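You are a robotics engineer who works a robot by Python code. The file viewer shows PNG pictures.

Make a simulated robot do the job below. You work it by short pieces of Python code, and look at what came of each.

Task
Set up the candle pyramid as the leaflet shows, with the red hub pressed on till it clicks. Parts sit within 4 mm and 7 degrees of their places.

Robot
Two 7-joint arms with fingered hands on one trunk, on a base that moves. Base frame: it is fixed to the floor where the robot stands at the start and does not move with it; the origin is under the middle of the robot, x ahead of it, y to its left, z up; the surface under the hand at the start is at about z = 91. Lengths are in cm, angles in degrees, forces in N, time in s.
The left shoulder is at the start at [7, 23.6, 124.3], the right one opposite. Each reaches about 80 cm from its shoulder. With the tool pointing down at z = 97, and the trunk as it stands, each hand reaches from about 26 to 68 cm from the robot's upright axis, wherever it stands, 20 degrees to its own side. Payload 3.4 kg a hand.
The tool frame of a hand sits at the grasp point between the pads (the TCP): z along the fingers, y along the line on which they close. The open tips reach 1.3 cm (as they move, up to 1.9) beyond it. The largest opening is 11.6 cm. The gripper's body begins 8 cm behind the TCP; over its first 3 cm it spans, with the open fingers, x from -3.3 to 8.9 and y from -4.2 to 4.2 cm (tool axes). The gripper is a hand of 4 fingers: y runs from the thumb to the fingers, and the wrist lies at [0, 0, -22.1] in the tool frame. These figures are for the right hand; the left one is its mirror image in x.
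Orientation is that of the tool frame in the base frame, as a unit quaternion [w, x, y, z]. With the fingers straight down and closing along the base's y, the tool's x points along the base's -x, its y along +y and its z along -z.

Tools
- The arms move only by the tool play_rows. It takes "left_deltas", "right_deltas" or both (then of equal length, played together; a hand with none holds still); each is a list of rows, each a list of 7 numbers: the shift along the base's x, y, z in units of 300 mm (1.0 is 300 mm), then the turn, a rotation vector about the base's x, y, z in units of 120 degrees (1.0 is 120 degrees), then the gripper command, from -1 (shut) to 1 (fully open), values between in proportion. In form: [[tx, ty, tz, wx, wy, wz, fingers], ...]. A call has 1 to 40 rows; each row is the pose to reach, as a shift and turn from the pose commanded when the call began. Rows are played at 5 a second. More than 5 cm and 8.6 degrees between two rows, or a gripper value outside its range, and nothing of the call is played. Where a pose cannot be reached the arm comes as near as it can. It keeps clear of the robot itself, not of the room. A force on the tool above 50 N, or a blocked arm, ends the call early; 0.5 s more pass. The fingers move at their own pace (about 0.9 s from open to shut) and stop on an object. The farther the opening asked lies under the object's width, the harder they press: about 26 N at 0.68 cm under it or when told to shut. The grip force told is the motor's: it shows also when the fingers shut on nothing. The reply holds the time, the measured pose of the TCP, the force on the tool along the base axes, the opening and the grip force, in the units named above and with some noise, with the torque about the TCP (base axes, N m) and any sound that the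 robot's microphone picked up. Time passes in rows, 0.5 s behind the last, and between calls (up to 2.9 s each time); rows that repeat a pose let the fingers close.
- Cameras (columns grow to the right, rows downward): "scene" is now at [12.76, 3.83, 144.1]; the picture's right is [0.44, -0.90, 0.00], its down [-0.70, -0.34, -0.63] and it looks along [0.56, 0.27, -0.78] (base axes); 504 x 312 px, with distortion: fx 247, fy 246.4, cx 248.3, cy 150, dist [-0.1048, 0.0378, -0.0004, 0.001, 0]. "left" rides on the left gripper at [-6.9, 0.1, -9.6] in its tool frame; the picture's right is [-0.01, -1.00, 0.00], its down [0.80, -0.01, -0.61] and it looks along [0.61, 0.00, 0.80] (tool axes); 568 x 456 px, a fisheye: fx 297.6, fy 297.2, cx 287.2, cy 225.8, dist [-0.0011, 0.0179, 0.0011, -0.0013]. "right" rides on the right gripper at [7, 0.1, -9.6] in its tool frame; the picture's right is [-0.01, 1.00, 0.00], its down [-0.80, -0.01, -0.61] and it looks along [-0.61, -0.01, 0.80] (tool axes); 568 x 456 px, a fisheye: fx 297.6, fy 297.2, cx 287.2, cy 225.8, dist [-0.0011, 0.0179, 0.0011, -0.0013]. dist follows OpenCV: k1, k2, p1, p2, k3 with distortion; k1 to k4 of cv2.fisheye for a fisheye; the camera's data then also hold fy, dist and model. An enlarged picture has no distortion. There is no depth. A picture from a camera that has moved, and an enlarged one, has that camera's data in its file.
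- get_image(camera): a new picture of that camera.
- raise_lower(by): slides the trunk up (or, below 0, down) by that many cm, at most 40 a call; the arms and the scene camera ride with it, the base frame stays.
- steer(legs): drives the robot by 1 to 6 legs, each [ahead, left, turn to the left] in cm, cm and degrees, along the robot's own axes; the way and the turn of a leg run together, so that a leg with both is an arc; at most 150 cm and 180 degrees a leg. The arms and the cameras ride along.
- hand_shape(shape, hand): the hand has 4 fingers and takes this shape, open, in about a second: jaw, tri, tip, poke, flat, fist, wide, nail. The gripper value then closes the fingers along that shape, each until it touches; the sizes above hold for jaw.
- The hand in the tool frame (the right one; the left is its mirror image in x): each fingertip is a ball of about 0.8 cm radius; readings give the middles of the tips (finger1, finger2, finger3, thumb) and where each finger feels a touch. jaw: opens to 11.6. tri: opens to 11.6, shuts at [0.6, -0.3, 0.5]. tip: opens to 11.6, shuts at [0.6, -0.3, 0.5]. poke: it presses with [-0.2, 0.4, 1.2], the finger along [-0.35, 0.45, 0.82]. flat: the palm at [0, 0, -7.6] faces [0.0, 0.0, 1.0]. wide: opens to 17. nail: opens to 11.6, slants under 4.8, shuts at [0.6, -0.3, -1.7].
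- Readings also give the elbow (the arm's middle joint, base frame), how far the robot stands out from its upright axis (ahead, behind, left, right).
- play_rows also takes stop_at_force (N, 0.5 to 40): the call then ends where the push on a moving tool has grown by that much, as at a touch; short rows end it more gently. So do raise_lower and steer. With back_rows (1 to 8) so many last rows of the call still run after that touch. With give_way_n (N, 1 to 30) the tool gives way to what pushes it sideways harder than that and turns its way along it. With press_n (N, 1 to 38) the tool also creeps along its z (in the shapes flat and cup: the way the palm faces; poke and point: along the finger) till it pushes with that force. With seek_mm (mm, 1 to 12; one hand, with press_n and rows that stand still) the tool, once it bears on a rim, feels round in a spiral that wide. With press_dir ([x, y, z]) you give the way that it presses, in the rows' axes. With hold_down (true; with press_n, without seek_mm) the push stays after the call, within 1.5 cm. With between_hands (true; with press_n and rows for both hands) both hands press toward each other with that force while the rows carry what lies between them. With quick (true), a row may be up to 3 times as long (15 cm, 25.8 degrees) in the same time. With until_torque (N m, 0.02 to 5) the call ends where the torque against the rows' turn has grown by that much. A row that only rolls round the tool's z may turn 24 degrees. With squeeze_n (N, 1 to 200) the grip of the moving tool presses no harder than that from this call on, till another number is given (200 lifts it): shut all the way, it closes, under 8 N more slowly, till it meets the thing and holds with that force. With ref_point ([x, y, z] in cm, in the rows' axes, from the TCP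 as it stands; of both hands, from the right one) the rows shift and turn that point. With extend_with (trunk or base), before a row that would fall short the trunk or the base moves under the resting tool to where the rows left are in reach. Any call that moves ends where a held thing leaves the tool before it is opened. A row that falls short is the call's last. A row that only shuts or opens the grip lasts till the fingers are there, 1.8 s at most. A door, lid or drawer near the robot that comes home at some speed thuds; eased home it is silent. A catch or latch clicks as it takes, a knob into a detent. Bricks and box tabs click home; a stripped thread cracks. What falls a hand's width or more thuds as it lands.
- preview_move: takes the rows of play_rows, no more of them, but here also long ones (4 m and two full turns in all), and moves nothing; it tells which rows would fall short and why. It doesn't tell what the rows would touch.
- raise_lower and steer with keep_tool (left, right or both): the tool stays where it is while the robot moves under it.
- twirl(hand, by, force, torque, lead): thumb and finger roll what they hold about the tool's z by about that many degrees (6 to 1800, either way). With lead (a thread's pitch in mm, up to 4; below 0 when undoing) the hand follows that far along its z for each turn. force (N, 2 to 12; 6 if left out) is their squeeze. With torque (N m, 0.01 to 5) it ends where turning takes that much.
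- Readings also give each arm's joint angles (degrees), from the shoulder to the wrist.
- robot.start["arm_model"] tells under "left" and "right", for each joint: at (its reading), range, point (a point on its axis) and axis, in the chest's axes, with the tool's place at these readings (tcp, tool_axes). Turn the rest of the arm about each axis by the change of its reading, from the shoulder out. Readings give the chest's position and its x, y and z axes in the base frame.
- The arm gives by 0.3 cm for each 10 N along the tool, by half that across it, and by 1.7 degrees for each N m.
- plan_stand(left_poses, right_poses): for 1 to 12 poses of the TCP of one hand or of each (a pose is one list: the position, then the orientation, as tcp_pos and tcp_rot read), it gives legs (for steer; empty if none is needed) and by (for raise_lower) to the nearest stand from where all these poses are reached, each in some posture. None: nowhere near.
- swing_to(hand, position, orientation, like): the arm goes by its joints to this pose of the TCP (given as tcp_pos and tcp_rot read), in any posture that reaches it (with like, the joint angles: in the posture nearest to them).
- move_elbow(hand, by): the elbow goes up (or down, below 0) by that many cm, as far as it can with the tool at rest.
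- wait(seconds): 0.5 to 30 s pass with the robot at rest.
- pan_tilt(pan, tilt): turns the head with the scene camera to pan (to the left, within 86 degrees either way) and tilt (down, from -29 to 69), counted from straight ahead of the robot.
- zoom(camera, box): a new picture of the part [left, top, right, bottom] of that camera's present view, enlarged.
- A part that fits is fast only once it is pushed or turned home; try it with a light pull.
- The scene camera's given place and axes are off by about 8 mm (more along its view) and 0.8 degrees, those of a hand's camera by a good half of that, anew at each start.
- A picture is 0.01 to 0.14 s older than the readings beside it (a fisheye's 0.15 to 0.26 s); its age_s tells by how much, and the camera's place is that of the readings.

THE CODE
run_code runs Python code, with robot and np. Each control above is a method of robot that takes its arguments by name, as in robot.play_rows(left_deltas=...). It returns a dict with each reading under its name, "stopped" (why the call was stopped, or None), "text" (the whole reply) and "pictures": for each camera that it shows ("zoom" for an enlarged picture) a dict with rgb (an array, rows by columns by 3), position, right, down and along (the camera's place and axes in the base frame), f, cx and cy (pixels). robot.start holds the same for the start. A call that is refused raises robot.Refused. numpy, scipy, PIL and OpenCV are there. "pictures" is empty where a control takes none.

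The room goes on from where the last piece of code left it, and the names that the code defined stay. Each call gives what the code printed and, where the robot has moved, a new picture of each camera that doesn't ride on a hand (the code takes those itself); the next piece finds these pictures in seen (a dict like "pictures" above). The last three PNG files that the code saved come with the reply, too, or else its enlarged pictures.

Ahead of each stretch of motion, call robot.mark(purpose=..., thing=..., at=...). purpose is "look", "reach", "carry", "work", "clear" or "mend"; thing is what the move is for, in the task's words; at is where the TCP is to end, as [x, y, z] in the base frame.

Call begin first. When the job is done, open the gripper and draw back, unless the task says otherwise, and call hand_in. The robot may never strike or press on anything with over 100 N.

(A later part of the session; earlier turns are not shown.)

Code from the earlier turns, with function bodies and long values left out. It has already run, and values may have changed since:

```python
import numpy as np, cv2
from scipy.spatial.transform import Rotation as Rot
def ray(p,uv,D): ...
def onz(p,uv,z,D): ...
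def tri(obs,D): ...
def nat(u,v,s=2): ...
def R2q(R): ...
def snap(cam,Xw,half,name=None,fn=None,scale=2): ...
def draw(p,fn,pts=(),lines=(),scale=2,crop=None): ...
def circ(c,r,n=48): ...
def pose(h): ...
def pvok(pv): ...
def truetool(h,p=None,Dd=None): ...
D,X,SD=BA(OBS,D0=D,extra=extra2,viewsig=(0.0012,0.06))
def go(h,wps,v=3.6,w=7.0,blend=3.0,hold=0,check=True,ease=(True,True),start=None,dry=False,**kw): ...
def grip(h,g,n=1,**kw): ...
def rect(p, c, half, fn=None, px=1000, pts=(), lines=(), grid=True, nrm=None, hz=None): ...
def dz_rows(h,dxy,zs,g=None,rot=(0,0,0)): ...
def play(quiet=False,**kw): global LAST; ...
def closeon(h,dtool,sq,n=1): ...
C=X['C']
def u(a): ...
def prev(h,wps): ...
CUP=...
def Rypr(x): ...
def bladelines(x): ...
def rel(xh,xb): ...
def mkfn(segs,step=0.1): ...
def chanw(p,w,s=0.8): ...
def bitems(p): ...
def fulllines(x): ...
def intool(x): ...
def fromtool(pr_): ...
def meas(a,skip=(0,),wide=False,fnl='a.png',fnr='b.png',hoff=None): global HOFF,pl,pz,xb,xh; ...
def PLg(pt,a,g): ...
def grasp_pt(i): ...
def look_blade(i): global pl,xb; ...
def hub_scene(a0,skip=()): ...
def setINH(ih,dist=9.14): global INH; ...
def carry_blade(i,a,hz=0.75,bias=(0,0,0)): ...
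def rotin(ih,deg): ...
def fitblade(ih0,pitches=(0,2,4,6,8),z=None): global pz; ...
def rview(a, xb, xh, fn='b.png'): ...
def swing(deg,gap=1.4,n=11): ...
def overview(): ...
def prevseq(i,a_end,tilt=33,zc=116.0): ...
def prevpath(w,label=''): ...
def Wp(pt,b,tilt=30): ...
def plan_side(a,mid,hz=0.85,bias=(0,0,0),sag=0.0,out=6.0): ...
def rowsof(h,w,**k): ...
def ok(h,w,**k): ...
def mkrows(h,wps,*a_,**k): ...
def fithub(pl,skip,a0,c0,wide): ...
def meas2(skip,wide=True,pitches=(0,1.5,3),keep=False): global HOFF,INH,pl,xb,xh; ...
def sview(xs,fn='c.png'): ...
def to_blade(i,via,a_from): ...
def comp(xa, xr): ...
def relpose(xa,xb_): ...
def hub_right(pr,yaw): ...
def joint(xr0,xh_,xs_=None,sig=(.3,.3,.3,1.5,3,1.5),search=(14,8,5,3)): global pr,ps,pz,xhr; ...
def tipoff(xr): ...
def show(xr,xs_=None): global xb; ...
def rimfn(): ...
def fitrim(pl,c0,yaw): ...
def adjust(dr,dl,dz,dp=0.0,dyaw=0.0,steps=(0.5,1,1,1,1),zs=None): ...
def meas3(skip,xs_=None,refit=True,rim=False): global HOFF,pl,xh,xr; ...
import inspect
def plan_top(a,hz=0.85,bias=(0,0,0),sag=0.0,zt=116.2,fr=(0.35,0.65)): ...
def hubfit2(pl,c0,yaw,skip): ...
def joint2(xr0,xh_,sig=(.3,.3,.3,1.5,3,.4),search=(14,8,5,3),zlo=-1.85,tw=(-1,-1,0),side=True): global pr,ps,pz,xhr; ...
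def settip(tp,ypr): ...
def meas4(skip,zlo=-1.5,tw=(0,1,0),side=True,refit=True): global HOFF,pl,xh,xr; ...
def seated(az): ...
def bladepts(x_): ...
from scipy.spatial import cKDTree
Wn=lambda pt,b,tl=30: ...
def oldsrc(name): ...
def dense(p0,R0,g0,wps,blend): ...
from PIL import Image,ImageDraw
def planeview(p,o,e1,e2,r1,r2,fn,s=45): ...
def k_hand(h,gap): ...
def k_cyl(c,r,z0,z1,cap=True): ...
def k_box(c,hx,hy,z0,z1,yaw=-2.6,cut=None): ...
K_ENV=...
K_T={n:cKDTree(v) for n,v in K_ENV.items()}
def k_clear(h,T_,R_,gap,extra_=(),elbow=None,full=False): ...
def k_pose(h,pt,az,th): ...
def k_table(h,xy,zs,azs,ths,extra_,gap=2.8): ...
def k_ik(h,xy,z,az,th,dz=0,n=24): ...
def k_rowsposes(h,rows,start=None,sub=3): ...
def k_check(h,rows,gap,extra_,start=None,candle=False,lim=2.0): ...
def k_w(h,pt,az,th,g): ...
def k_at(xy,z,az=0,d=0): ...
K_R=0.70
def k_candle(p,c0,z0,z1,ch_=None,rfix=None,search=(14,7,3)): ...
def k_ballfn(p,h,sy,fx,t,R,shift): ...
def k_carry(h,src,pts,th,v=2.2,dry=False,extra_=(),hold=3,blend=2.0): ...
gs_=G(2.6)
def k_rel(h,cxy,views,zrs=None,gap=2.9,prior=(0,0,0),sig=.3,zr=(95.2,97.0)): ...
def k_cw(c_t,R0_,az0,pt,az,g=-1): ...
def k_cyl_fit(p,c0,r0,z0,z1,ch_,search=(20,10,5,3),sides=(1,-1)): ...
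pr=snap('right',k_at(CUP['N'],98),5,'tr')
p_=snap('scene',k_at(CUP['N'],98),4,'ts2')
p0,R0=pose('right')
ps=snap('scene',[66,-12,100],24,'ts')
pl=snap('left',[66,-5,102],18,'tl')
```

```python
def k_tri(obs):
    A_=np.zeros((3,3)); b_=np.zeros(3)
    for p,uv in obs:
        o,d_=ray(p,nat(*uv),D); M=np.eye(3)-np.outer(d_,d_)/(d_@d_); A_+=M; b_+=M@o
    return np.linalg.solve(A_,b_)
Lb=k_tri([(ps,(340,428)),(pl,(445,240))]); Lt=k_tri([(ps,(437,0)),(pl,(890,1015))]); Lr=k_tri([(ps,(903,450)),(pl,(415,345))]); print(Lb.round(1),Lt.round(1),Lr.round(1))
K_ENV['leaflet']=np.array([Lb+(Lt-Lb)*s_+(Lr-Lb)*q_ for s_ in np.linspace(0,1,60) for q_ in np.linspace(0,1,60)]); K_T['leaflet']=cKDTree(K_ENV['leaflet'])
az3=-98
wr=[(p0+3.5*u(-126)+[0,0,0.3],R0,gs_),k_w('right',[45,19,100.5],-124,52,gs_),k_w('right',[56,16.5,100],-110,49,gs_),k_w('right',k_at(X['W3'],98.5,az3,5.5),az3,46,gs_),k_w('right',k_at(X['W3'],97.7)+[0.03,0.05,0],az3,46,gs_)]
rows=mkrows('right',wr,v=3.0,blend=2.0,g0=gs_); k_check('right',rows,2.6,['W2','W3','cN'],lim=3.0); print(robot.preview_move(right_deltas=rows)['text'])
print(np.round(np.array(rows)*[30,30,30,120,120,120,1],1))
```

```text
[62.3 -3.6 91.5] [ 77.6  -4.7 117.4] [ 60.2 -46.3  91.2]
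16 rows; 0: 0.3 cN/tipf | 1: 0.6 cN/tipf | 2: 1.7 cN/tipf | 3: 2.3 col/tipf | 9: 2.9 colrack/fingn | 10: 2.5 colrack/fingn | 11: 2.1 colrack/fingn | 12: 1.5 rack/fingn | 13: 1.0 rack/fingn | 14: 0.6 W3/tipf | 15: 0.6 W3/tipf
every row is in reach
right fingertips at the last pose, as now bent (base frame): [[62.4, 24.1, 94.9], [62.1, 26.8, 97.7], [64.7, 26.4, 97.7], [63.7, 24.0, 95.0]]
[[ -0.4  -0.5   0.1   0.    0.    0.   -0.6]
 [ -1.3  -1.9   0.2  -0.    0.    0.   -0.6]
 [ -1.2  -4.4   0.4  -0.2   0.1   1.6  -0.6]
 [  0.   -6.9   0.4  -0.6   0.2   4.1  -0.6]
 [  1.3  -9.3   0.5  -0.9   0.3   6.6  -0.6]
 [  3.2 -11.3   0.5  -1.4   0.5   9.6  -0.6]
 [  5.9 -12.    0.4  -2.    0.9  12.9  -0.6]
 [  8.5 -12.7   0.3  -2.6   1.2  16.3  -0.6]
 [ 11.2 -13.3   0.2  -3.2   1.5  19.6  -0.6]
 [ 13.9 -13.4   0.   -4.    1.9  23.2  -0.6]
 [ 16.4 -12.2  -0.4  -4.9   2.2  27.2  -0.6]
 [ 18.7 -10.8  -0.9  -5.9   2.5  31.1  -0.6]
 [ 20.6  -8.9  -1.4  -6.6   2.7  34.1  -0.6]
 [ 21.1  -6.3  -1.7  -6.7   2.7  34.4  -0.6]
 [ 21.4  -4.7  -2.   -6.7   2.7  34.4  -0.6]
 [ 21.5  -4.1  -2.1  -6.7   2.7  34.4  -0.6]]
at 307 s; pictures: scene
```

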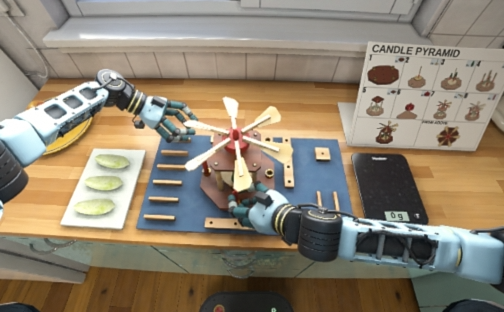

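```python
wr[0]=(p0+3.8*u(-133)+[0,0,0.3],R0,gs_)
rows=mkrows('right',wr,v=2.8,blend=1.6,g0=gs_); k_check('right',rows,2.6,['W2','W3','cN'],lim=2.0); pv=robot.preview_move(right_deltas=rows); print(pv['text']); assert pvok(pv)
robot.mark(purpose="clear", thing="candle", at=wr[0][0].round(1).tolist())
grip('right',gs_,n=1)
robot.mark(purpose="reach", thing="candle", at=wr[-1][0].round(1).tolist())
r=go('right',wr,v=2.8,blend=1.6,hold=3)
pr=snap('right',k_at(X['W3'],96.8),3.4,'tr')
d=k_rel('right',X['W3'],[pr],gap=2.7,sig=.15)
pl=snap('left',k_at(X['W3'],96.8),4,'tl'); draw(pl,'b.png')
ps=snap('scene',k_at(C,100),16,'ts'); draw(ps,'c.png')
```

```text
17 rows; 0: 0.4 cN/tipf | 1: 0.7 cN/tipf | 2: 1.8 cN/tipf | 13: 1.4 rack/fingn | 14: 1.0 rack/fingn | 15: 0.6 W3/tipf | 16: 0.6 W3/tipf
every row is in reach
right fingertips at the last pose, as now bent (base frame): [[62.4, 24.1, 94.9], [62.1, 26.8, 97.7], [64.7, 26.4, 97.7], [63.7, 24.0, 95.0]]
  right read-cmd [ 0.05 -0.11 -0.78]
t=308.4 stop=None
 right pos [41.9, 28.98, 98.69] z [ 0.537  0.593 -0.6  ] x [-0.409 -0.439 -0.8  ] F [-0.4, -1.1, 0.2] T [0.01, -0.01, -0.03] gap 2.55 grip 0.1 q [28.9, 47.3, -80.8, 130.7, -1.9, -46.4, -40.5]
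 extra: left_mean force: [-0.15, -0.21, 0.07] | right_mean force: [0.11, 0.07, 0.75] | right joints allow a turn about the tool's z of: [220.0, -200.0]
 chest [6.38, 28.03, 133.22] base [6.1, 28.01, -0.3]
  right read-cmd [ 0.05 -0.16 -0.87]
t=313.1 stop=None
 right pos [63.39, 24.79, 96.55] z [ 0.1    0.712 -0.695] x [-0.094 -0.689 -0.719] F [0.2, 0.4, -0.2] T [0.0, 0.03, -0.03] gap 2.55 grip 0.0 q [69.3, 27.8, -95.4, 62.3, 128.2, -42.8, -163.9]
 extra: left_mean force: [-0.14, 0.14, -0.03] | right_mean force: [-0.01, 0.09, -0.02] | right joints allow a turn about the tool's z of: [350.0, -10.0]
 chest [6.53, 28.03, 133.18] base [6.1, 28.01, -0.3]
candle: shift 0.154 r 0.752 tilt -0.2 dist 13.44 46 46
 depth by width 12.51; nominal pinch at 13.52
tips fit [0.148 0.099 0.071 2.018 0.78  0.   ] in tool [-0.133 -0.133  0.036] 48 54 [0.019, 0.134, 0.008, 0.022, 0.01, 0.3] 
=> candle ahead -0.200, along tool y 0.176, pinch z 97.87
at 313 s; pictures: scene, a.png, b.png, c.png
```

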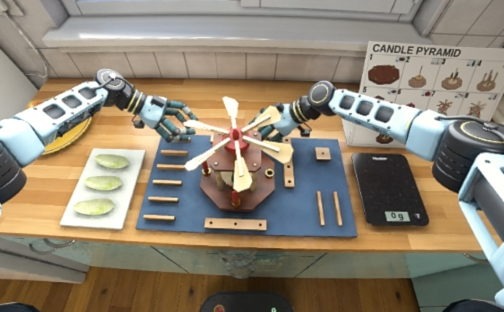

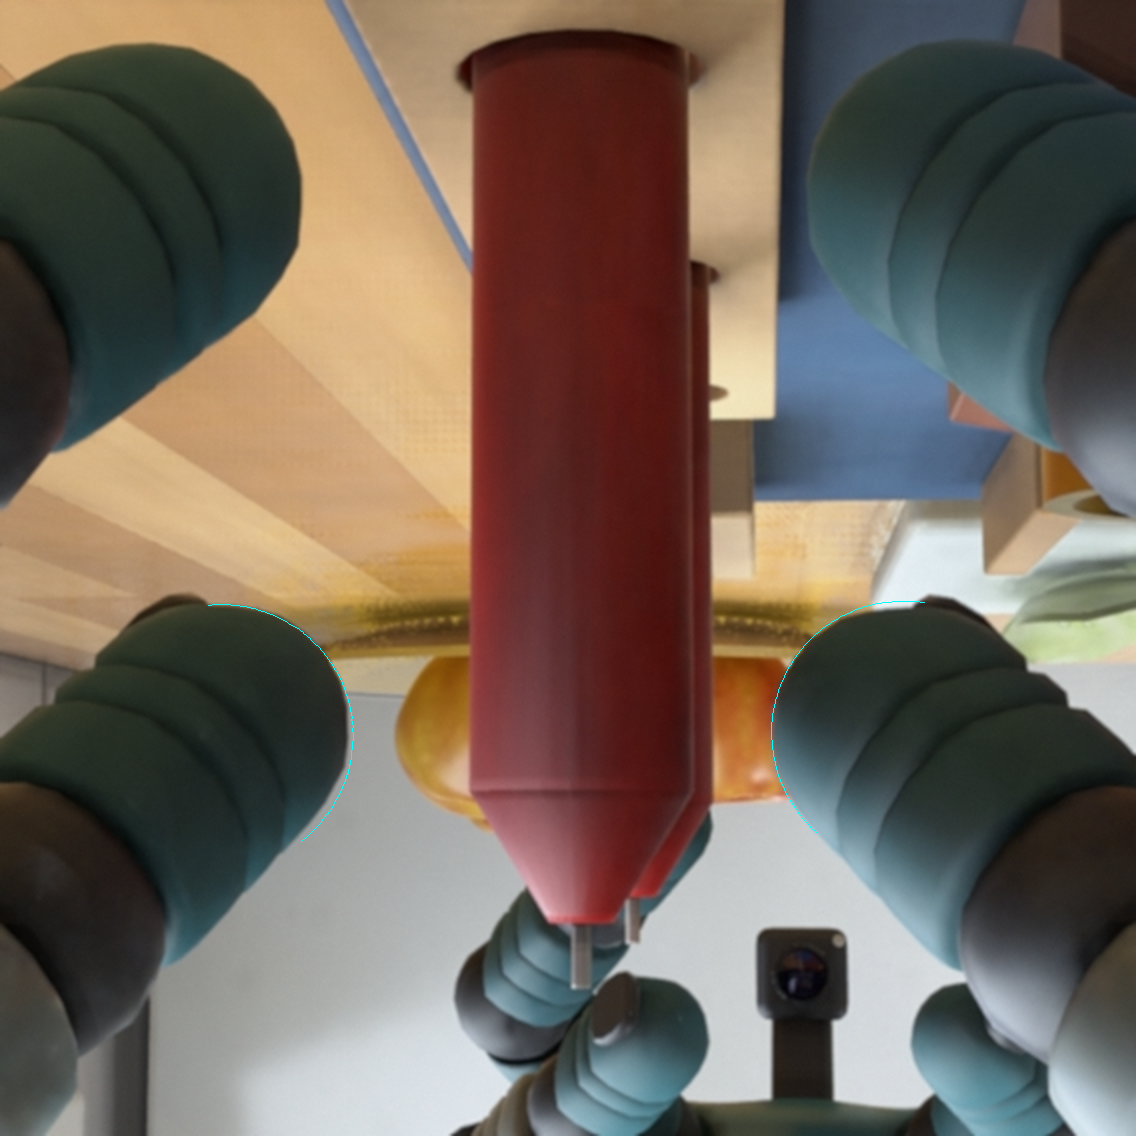

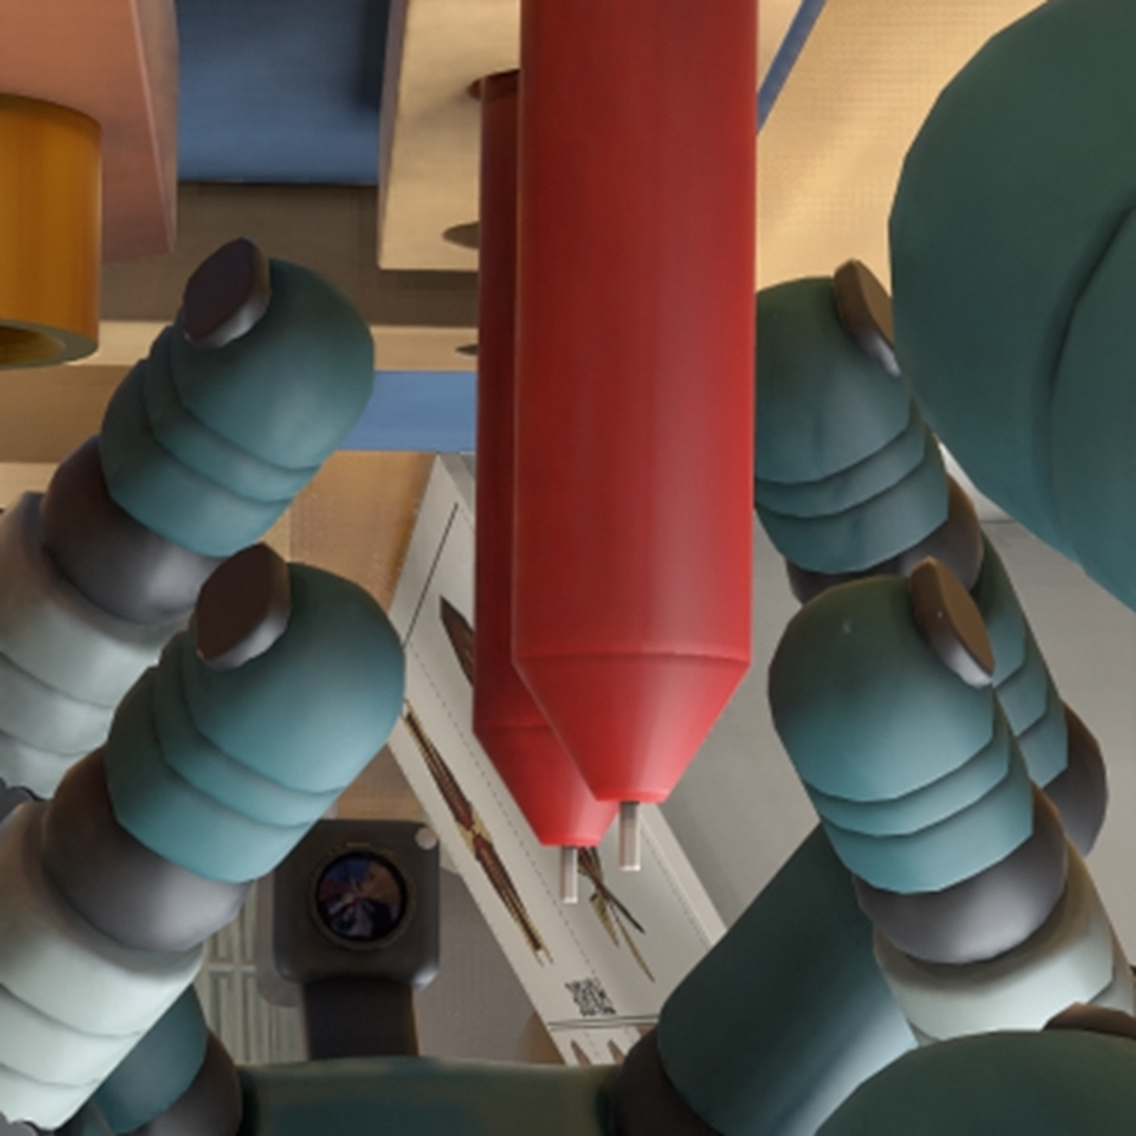

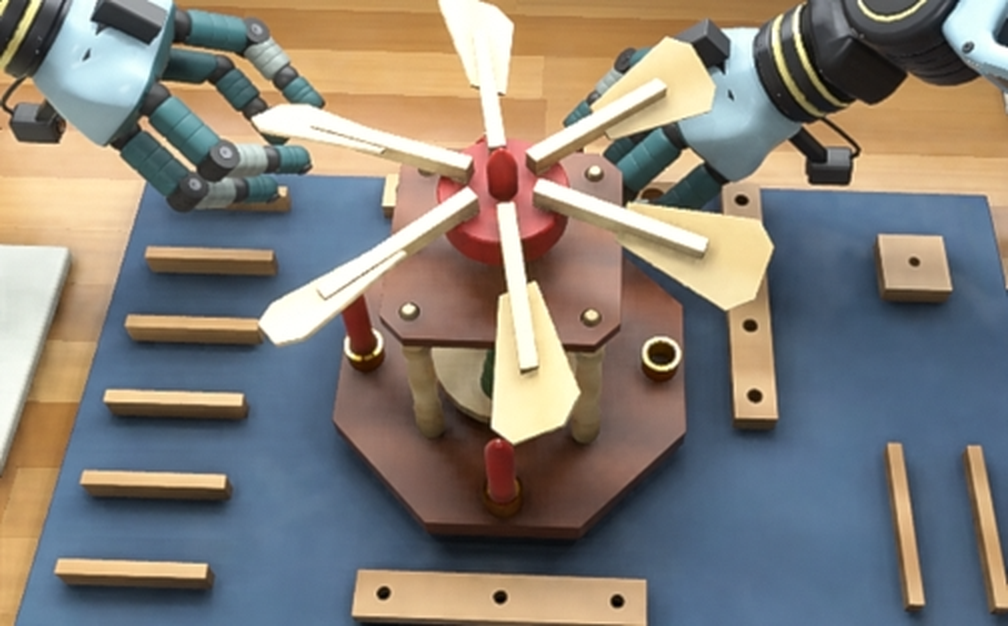

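```python
x_,f_,e,L,i_=k_candle(pr,X['W3'],93.95,94.75,search=(20,10,5,3)); print(x_.round(3),L*K_R/x_[1],i_['inl'],i_['n'])
x_,f_,e,L,i_,ln=k_cyl_fit(pr,X['W3']+0.09*f_,0.69,95.5,97.0,chanw(pr,(1,-2,0)),search=(4,3,2)); print(x_.round(3),L*K_R/x_[1],i_['inl'],i_['n'])
t,R=truetool('right'); print((R.T@(k_at(X['W3'],97.6)-t)).round(2))
```

```text
[ 0.1    0.69  -0.068] 13.62507030553978 20 20
[-0.011  0.677] 13.89276815902058 76 76
[-1.69  0.04  0.55]
at 313 s; pictures: none, as the robot has not moved
```

```python
robot.mark(purpose="reach", thing="candle", at=np.round(pose('right')[0],1).tolist())
R=pose('right')[1]; r=closeon('right',R.T@np.array([0,0.02,-0.13]),3.0,n=2); print(r['right_touch'])
pr=snap('right',k_at(X['W3'],96.3),4,'tr'); draw(pr,'a.png')
p0,R0=pose('right'); c_tR=R0.T@(k_at(X['W3'],97.55)+0.08*R0[:,1]-p0); R0R=R0.copy()
w=[k_cw(c_tR,R0R,-98,pt,az) for pt,az in [(k_at(X['W3'],100.4)+0.08*R0[:,1],-98),([62,20,101.0],-100),([55,18,101.95],-100),(k_at(CUP['R'],101.95),-100)]]
rows=mkrows('right',w,v=2.2,blend=1.2,start=(p0,R0)); k_check('right',rows,1.2,['W2','cN'],candle=True,lim=3.0); print(robot.preview_move(right_deltas=rows)['text']); print(np.round(np.array(rows)*[30,30,30,120,120,120,1],1))
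```

```text
right read-cmd [-0.1   0.02 -0.69]
t=315.0 stop=None
 right pos [63.24, 24.99, 96.6] z [ 0.1    0.712 -0.695] x [-0.094 -0.689 -0.719] F [-0.2, -0.6, 0.9] T [0.03, -0.01, 0.01] gap 0.1 grip 2.9 q [69.2, 27.7, -95.4, 62.4, 128.1, -42.7, -163.9]
 extra: left_mean force: [0.14, -0.28, -0.08] | right_mean force: [-0.03, -0.08, -0.2] | right_touch: [-, [-1.77, 0.73, 0.44], [-1.84, -0.65, 0.49], -] | right joints allow a turn about the tool's z of: [350.0, -10.0]
 chest [6.53, 28.03, 133.18] base [6.1, 28.01, -0.3]
[[1.93, 0.68, 0.46], [-1.9, 1.32, 0.53], [-1.93, -1.27, 0.54], [1.76, -0.66, 0.35]]
[None, [-1.77, 0.73, 0.44], [-1.84, -0.65, 0.49], None]
13 rows; 0: 0.5 rack/fingn | 1: 1.2 rack/fingn | 2: 1.6 wheel/palm | 3: 2.0 wheel/palm | 4: 1.9 rack/candle | 5: 2.1 rack/candle | 6: 2.5 rack/candle | 7: 2.9 base/candle | 8: 2.5 base/candle | 9: 2.1 cups/candle | 10: 0.7 cups/candle | 11: 0.7 cups/candle | 12: 0.7 cups/candle
every row is in reach
right fingertips at the last pose, as now bent (base frame): [[49.7, 19.2, 99.3], [49.6, 21.9, 102.0], [52.1, 21.5, 102.0], [51.0, 19.0, 99.4]]
[[  0.    0.    0.5   0.    0.    0.   -1. ]
 [ -0.   -0.    1.7   0.    0.   -0.   -1. ]
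 [ -0.3  -1.2   3.   -0.    0.   -0.4  -1. ]
 [ -0.8  -3.2   3.1   0.   -0.   -1.   -1. ]
 [ -1.2  -5.1   3.3   0.    0.   -1.6  -1. ]
 [ -2.5  -6.6   3.6   0.   -0.   -2.   -1. ]
 [ -4.4  -7.2   3.8   0.    0.   -2.   -1. ]
 [ -6.3  -7.8   4.1   0.    0.   -2.   -1. ]
 [ -8.3  -8.2   4.3   0.    0.   -2.   -1. ]
 [-10.   -7.2   4.4   0.    0.   -2.   -1. ]
 [-11.5  -5.9   4.4   0.    0.   -2.   -1. ]
 [-12.5  -5.1   4.4   0.    0.   -2.   -1. ]
 [-12.8  -4.8   4.4   0.    0.   -2.   -1. ]]
at 315 s; pictures: scene, a.png
```

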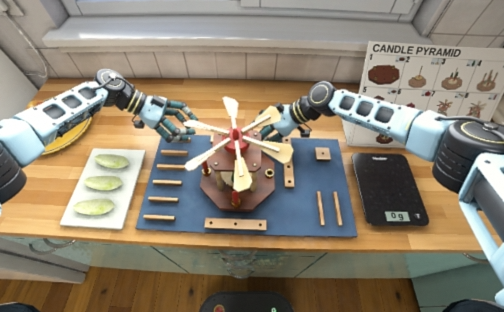

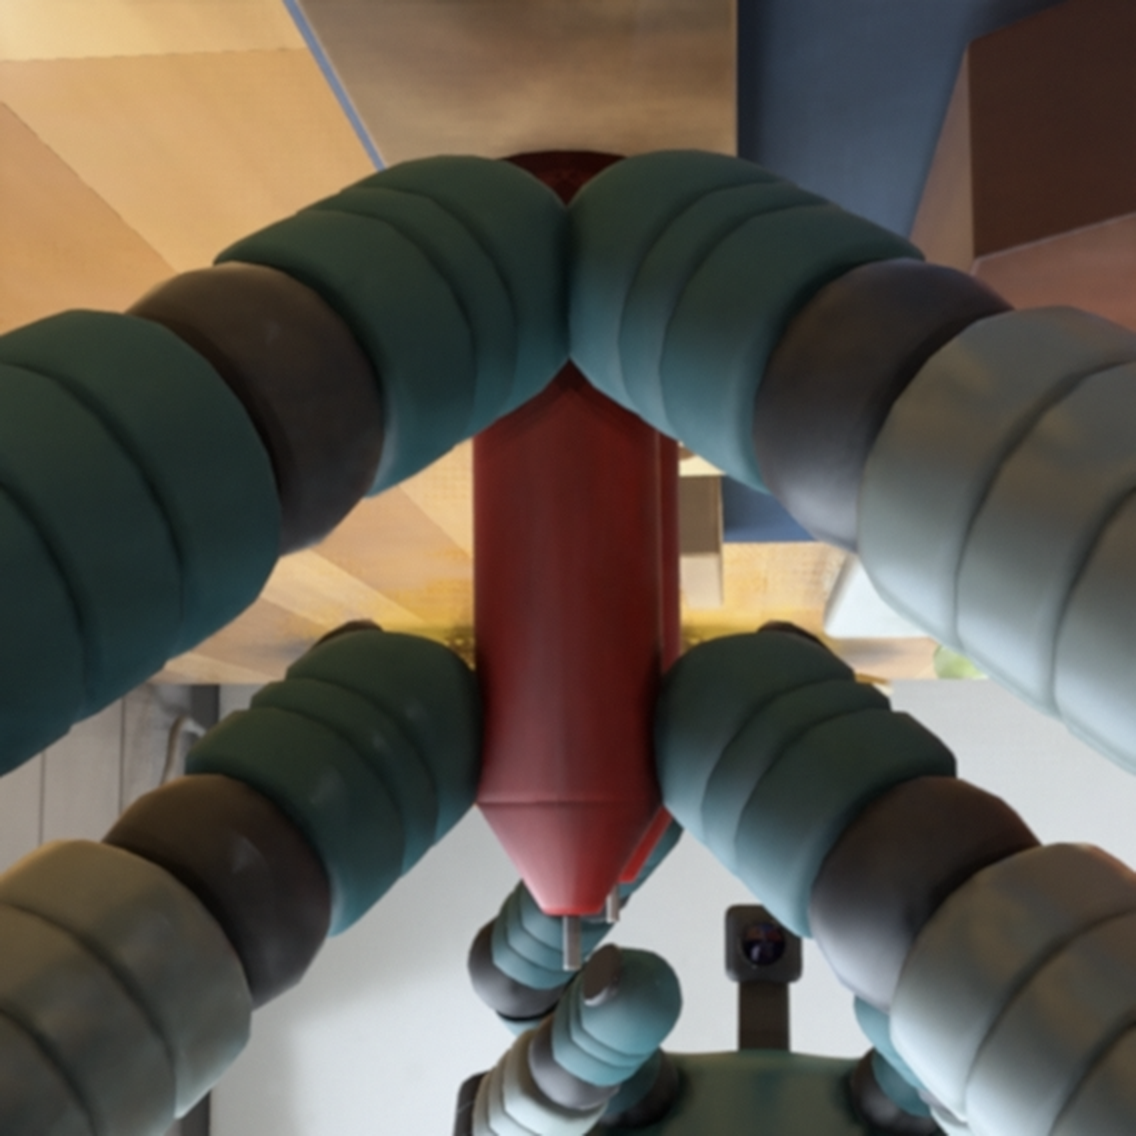

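```python
robot.mark(purpose="carry", thing="candle", at=(w[-1][0]-[0,0,2.1]).round(1).tolist())
r=go('right',w,v=1.9,blend=0.9,hold=3,start=(p0,R0))
def k_hover(h,n):
    p=snap(h,k_at(CUP[n],96.5),3,'th')
    xa,f_,e,L,ia,La=k_cyl_fit(p,CUP[n],1.05,94.8,95.8,chanw(p,(0.3,1,-1.5)))
    xc,f_,e,L,ic,Lc=k_cyl_fit(p,CUP[n],0.69,97.0,97.5,chanw(p,(1,-2,0)))
    print('cup',xa.round(3),ia['inl'],ia['n'],'| candle',xc.round(3),ic['inl'],ic['n'],'L',round(L,2),'f',f_.round(2),'e',e.round(2))
    print('candle off cup: along f %.3f, along e %.3f'%(xc[0]-xa[0],L*(0.688/xc[1]-1.043/xa[1])))
    draw(p,'a.png',lines=La+Lc); return p
pr=k_hover('right','R')
ps=snap('scene',k_at(CUP['R'],98.5),5,'ts'); rect(ps,k_at(CUP['R'],98.5),3,'b.png',hz=5,lines=[circ(k_at(CUP['R'],96),1.05)])
```

```text
right read-cmd [-0.01 -0.14 -0.84]
t=318.4 stop=None
 right pos [50.53, 20.04, 100.85] z [ 0.125  0.713 -0.69 ] x [-0.117 -0.68  -0.724] F [-1.1, 0.0, 0.1] T [0.03, -0.03, -0.02] gap 0.07 grip 2.5 q [76.5, 57.4, -104.8, 108.7, 111.0, -29.5, -141.4]
 extra: left_mean force: [-0.38, -0.06, 0.1] | right_mean force: [-0.04, 0.27, -0.16] | right_touch: [-, [-1.79, 0.67, 0.36], [-1.97, -0.64, 0.47], -] | right joints allow a turn about the tool's z of: [350.0, -30.0]
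 chest [6.4, 28.06, 133.32] base [6.1, 28.01, -0.3]
cup [-0.015  1.038] 49 50 | candle [-0.175  0.674] 24 26 L 13.45 f [-0.99  0.16  0.  ] e [ 0.16  0.99 -0.  ]
candle off cup: along f -0.160, along e 0.219
at 318 s; pictures: scene, a.png, b.png
```

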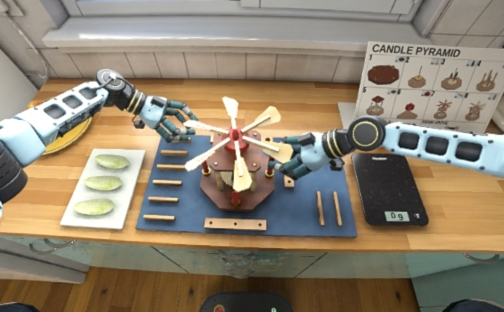

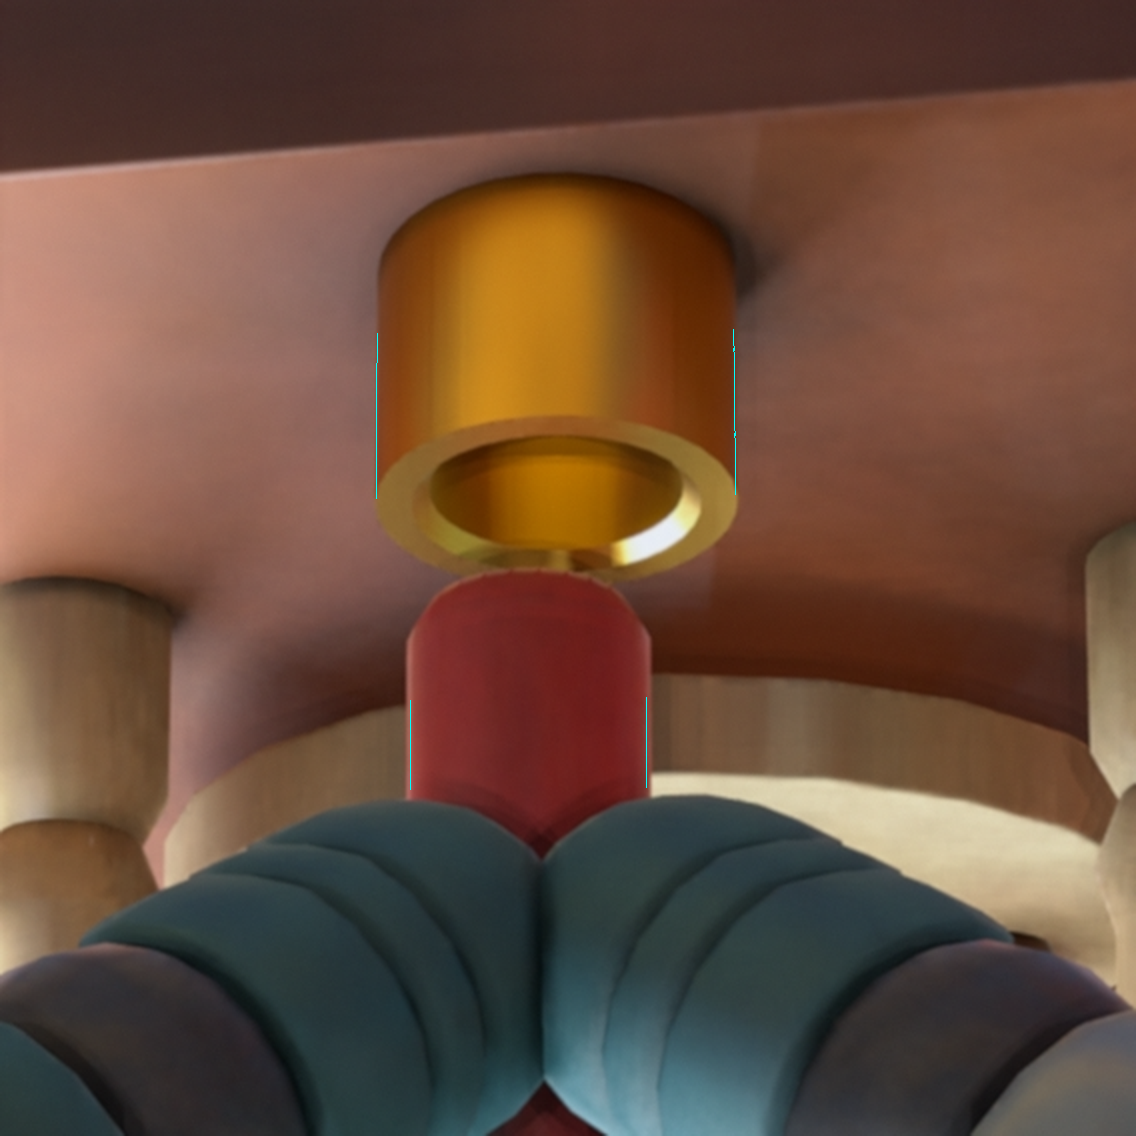

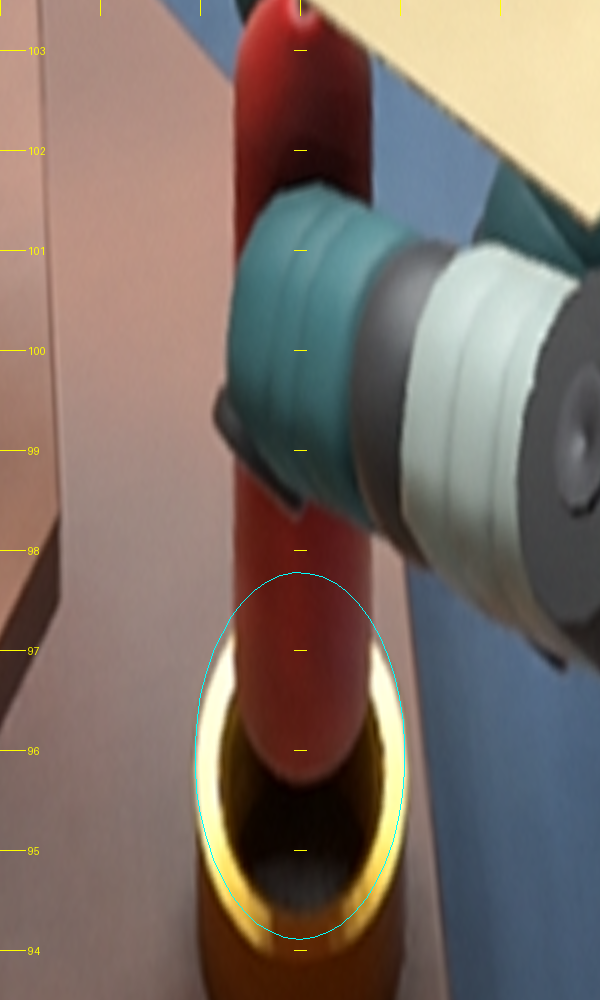

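```python
r=play(right_deltas=dz_rows('right',(-0.15,0.05),(-.25,-.6,-1.1,-1.6,-2.0,-2.0,-2.0)))
pr=snap('right',k_at(CUP['R'],98),5,'tr'); draw(pr,'a.png')
p_=snap('scene',k_at(CUP['R'],98),4,'ts2'); rect(p_,k_at(CUP['R'],98),2.5,'b.png',hz=4.5,px=900,lines=[circ(k_at(CUP['R'],96),1.05)])
print(r['left_elbow'],r['left_joint angles'],r['stands out'])
for dz,dx,dy,yw in [(0,0,0,0),(-13,0,0,0),(-13,2,0,0),(-18,2,0,0),(-10,2.5,3,-5),(-10,2,5,-8),(-6,2,4,-10)]:
    Rb_=Rot.from_euler('z',yw-0.3,degrees=True).as_matrix(); sh=np.array([6.1+dx,28+dy,133.3+dz])+Rb_@[7.0,23.3,0]
    o=[]
    for xy,z_,az,dd in [(X['W2'],97.6,80,0),(X['W2'],99,80,5),(CUP['F'],100,50,0),(CUP['F'],102,50,3),(CUP['F'],100.3,50,3)]:
        T_,R_=k_pose('left',k_at(xy,z_,az,dd),az,51); o.append(round(np.linalg.norm(T_-22.1*R_[:,2]-sh),1))
    print(dz,dx,dy,yw,sh.round(1),o)
```

```text
right read-cmd [-0.07 -0.1  -0.69]
t=319.9 stop=None
 right pos [50.32, 20.13, 99.0] z [ 0.125  0.713 -0.69 ] x [-0.117 -0.68  -0.724] F [-0.7, 0.7, 0.7] T [0.0, 0.0, 0.0] gap 0.07 grip 3.2 q [73.4, 56.1, -104.6, 106.7, 110.9, -27.9, -143.5]
 extra: left_mean force: [0.26, -0.65, -0.03] | right_mean force: [-0.07, -0.31, 0.25] | right_touch: [-, [-1.81, 0.71, 0.4], [-1.96, -0.65, 0.51], -] | right joints allow a turn about the tool's z of: [350.0, -30.0]
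 chest [6.4, 28.06, 133.32] base [6.1, 28.01, -0.3]
[34.5, 66.03, 123.69] [65.8, 37.7, -83.1, 53.8, -47.6, 67.8, -4.9] [62.5, 26.3, 44.3, 51.8]
0 0 0 0 [ 13.2  51.3 133.3] [np.float64(58.6), np.float64(59.0), np.float64(62.2), np.float64(63.2), np.float64(63.7)]
-13 0 0 0 [ 13.2  51.3 120.3] [np.float64(54.8), np.float64(55.5), np.float64(59.2), np.float64(60.6), np.float64(60.8)]
-13 2 0 0 [ 15.2  51.3 120.3] [np.float64(52.8), np.float64(53.6), np.float64(57.2), np.float64(58.7), np.float64(58.9)]
-18 2 0 0 [ 15.2  51.3 115.3] [np.float64(52.1), np.float64(53.0), np.float64(56.8), np.float64(58.4), np.float64(58.4)]
-10 2.5 3 -5 [ 17.7  53.6 123.3] [np.float64(51.2), np.float64(51.6), np.float64(55.6), np.float64(56.8), np.float64(57.1)]
-10 2 5 -8 [ 18.4  55.  123.3] [np.float64(50.7), np.float64(50.9), np.float64(55.3), np.float64(56.4), np.float64(56.7)]
-6 2 4 -10 [ 19.2  53.7 127.3] [np.float64(51.0), np.float64(51.3), np.float64(55.2), np.float64(56.2), np.float64(56.6)]
at 320 s; pictures: scene, a.png, b.png
```

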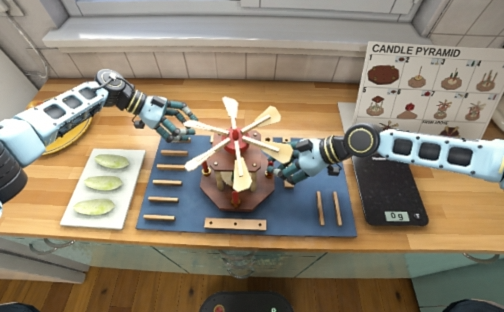

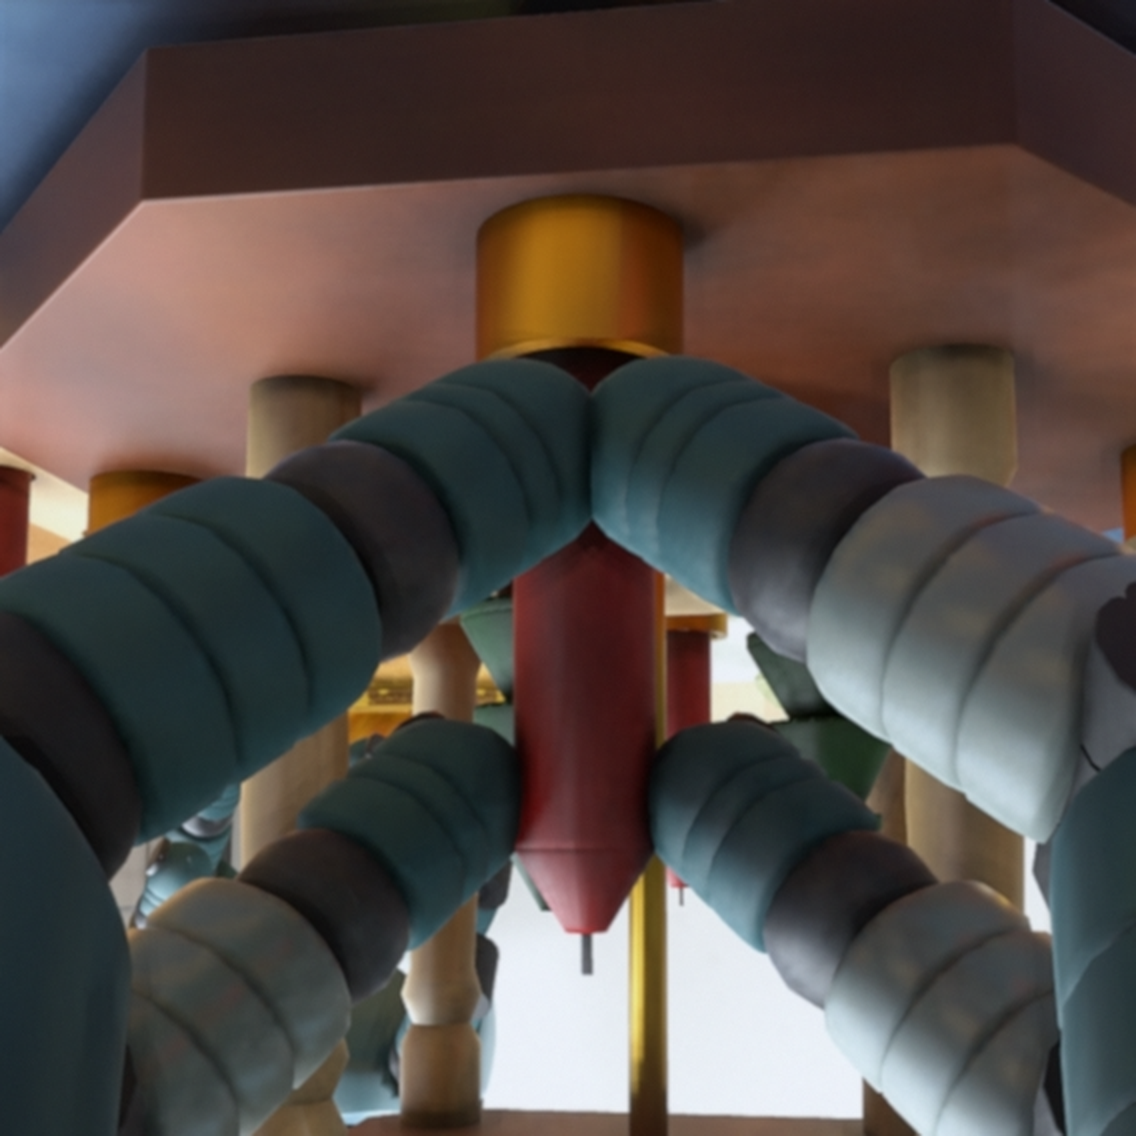

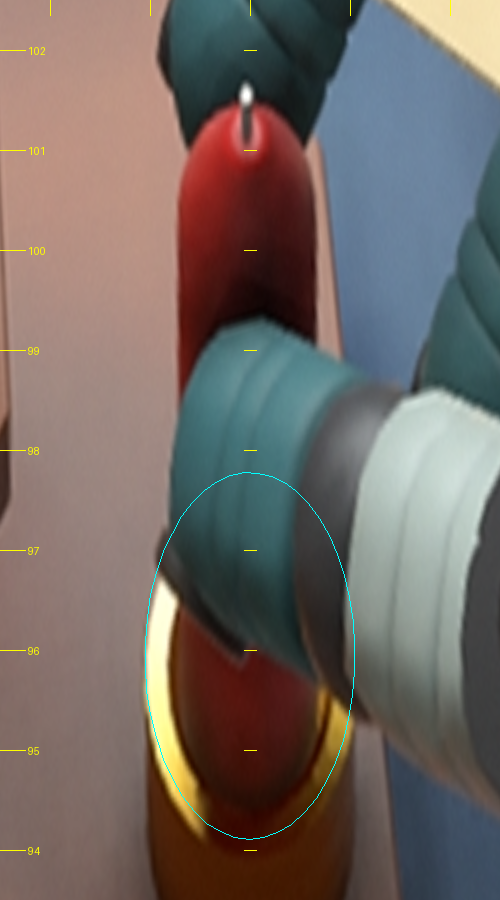

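```python
z_=robot.zoom(camera='scene',box=[170,225,330,312])['pictures']['zoom']; Image.fromarray(z_['rgb'].astype(np.uint8)).resize((z_['rgb'].shape[1]*2,z_['rgb'].shape[0]*2),Image.BICUBIC).save('a.png')
ps=robot.get_image(camera='scene')['pictures']['scene']
print(ps['position'])
for h in ('left','right'):
    p_=robot.get_image(camera=h)['pictures'][h]; Image.fromarray(np.ascontiguousarray(p_['rgb'][::-1,::-1]).astype(np.uint8)).resize((1136,912),Image.BICUBIC).save({'left':'b.png','right':'c.png'}[h])
pz_=[k_pose('left',k_at(xy,z_2,az,dd),az,51) for xy,z_2,az,dd in [(X['W2'],97.6,80,0),(X['W2'],99,80,5),(CUP['F'],100,50,0),(CUP['F'],102,50,3),(CUP['F'],100.3,50,3.5)]]
print(robot.plan_stand(left_poses=[[*T_,*R2q(R_)] for T_,R_ in pz_])['text'])
```

```text
[ 19.16  27.97 152.31]
legs: [[0.0, 0.0, -60.0]]
by: -10.0
at 320 s; pictures: scene, a.png, b.png, c.png
```

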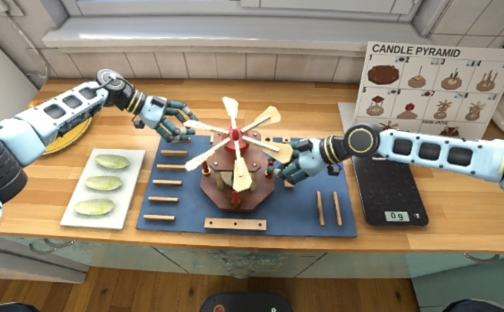

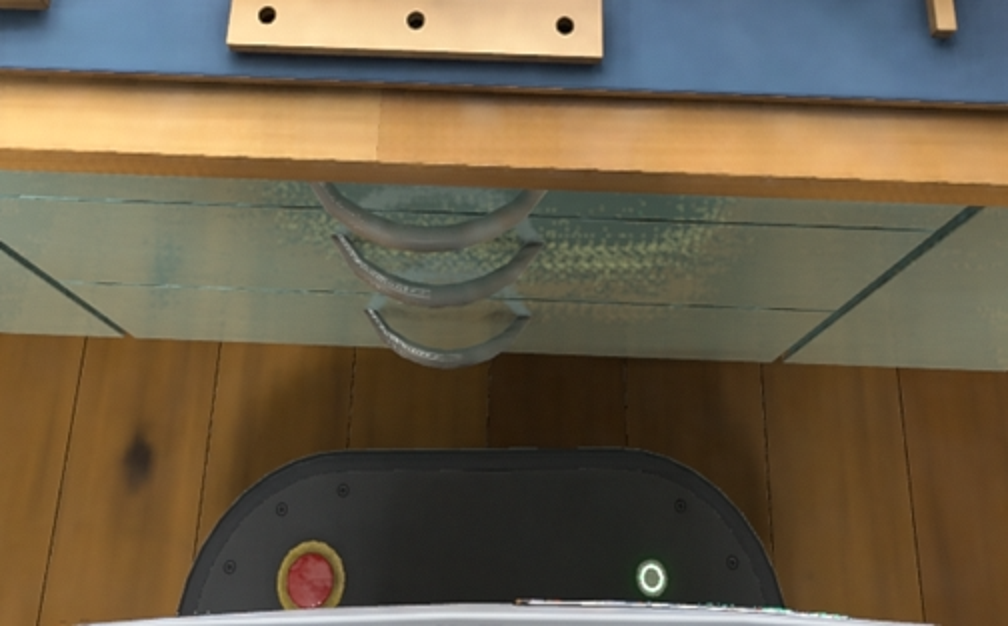

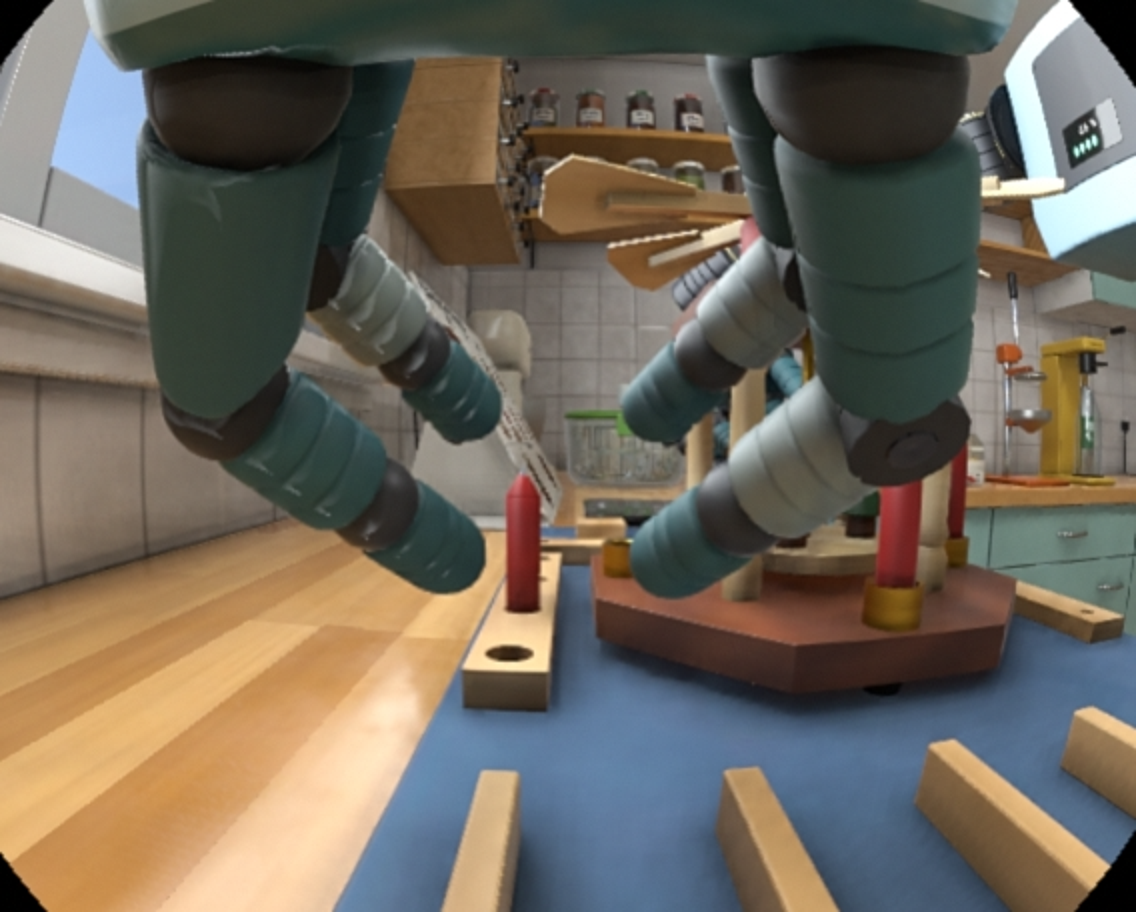

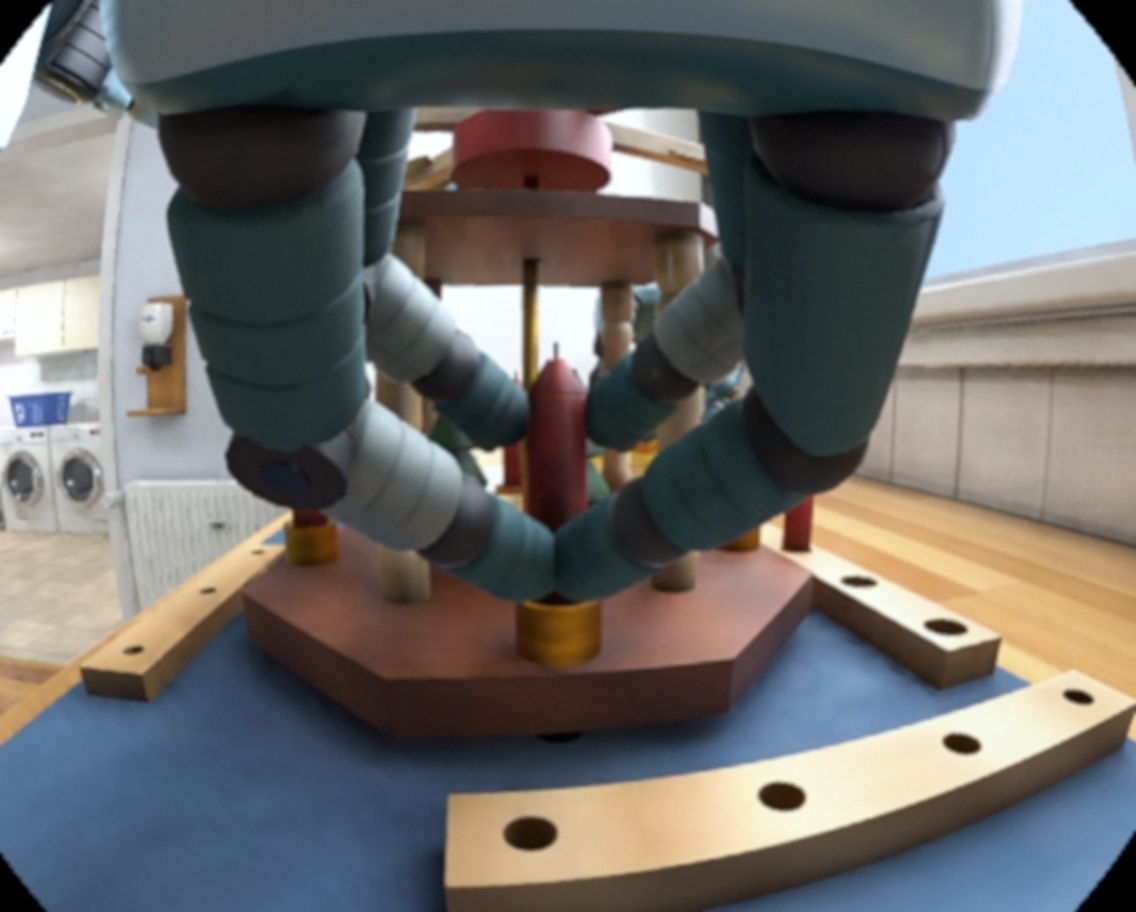

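```python
for zz in (20,30):
    print(zz,[onz(z_,nat(*uv),zz,D).round(1).tolist()[:2] for uv in [(180,610),(215,525),(270,472),(330,451),(480,447),(630,449),(700,475),(778,600)]])
for zz in (8,10,15): print('cabinet foot',zz,[onz(z_,nat(*uv),zz,D).round(1).tolist()[:2] for uv in [(130,337),(780,362)]])
for zz in (30,40): print('handle',zz,[onz(z_,nat(*uv),zz,D).round(1).tolist()[:2] for uv in [(367,312),(445,366),(525,318)]])
print('counter edge',[onz(z_,nat(*uv),91.5,D).round(1).tolist()[:2] for uv in [(100,152),(900,183)]])
print('W2'); k_table('left',X['W2'],(97.6,100.3),range(65,91,5),(49,51,53),['cL'],gap=2.6)
print('F'); k_table('left',CUP['F'],(99.9,101.85),range(42,55,3),(49,51,53),['cL'],gap=2.4)
```

```text
Traceback (most recent call last):
  File "code215", line 2, in <module>
    print(zz,[onz(z_,nat(*uv),zz,D).round(1).tolist()[:2] for uv in [(180,610),(215,525),(270,472),(330,451),(480,447),(630,449),(700,475),(778,600)]])
              ~~~^^^^^^^^^^^^^^^^^^
KeyError: 'cam'
at 320 s; pictures: none, as the robot has not moved
```

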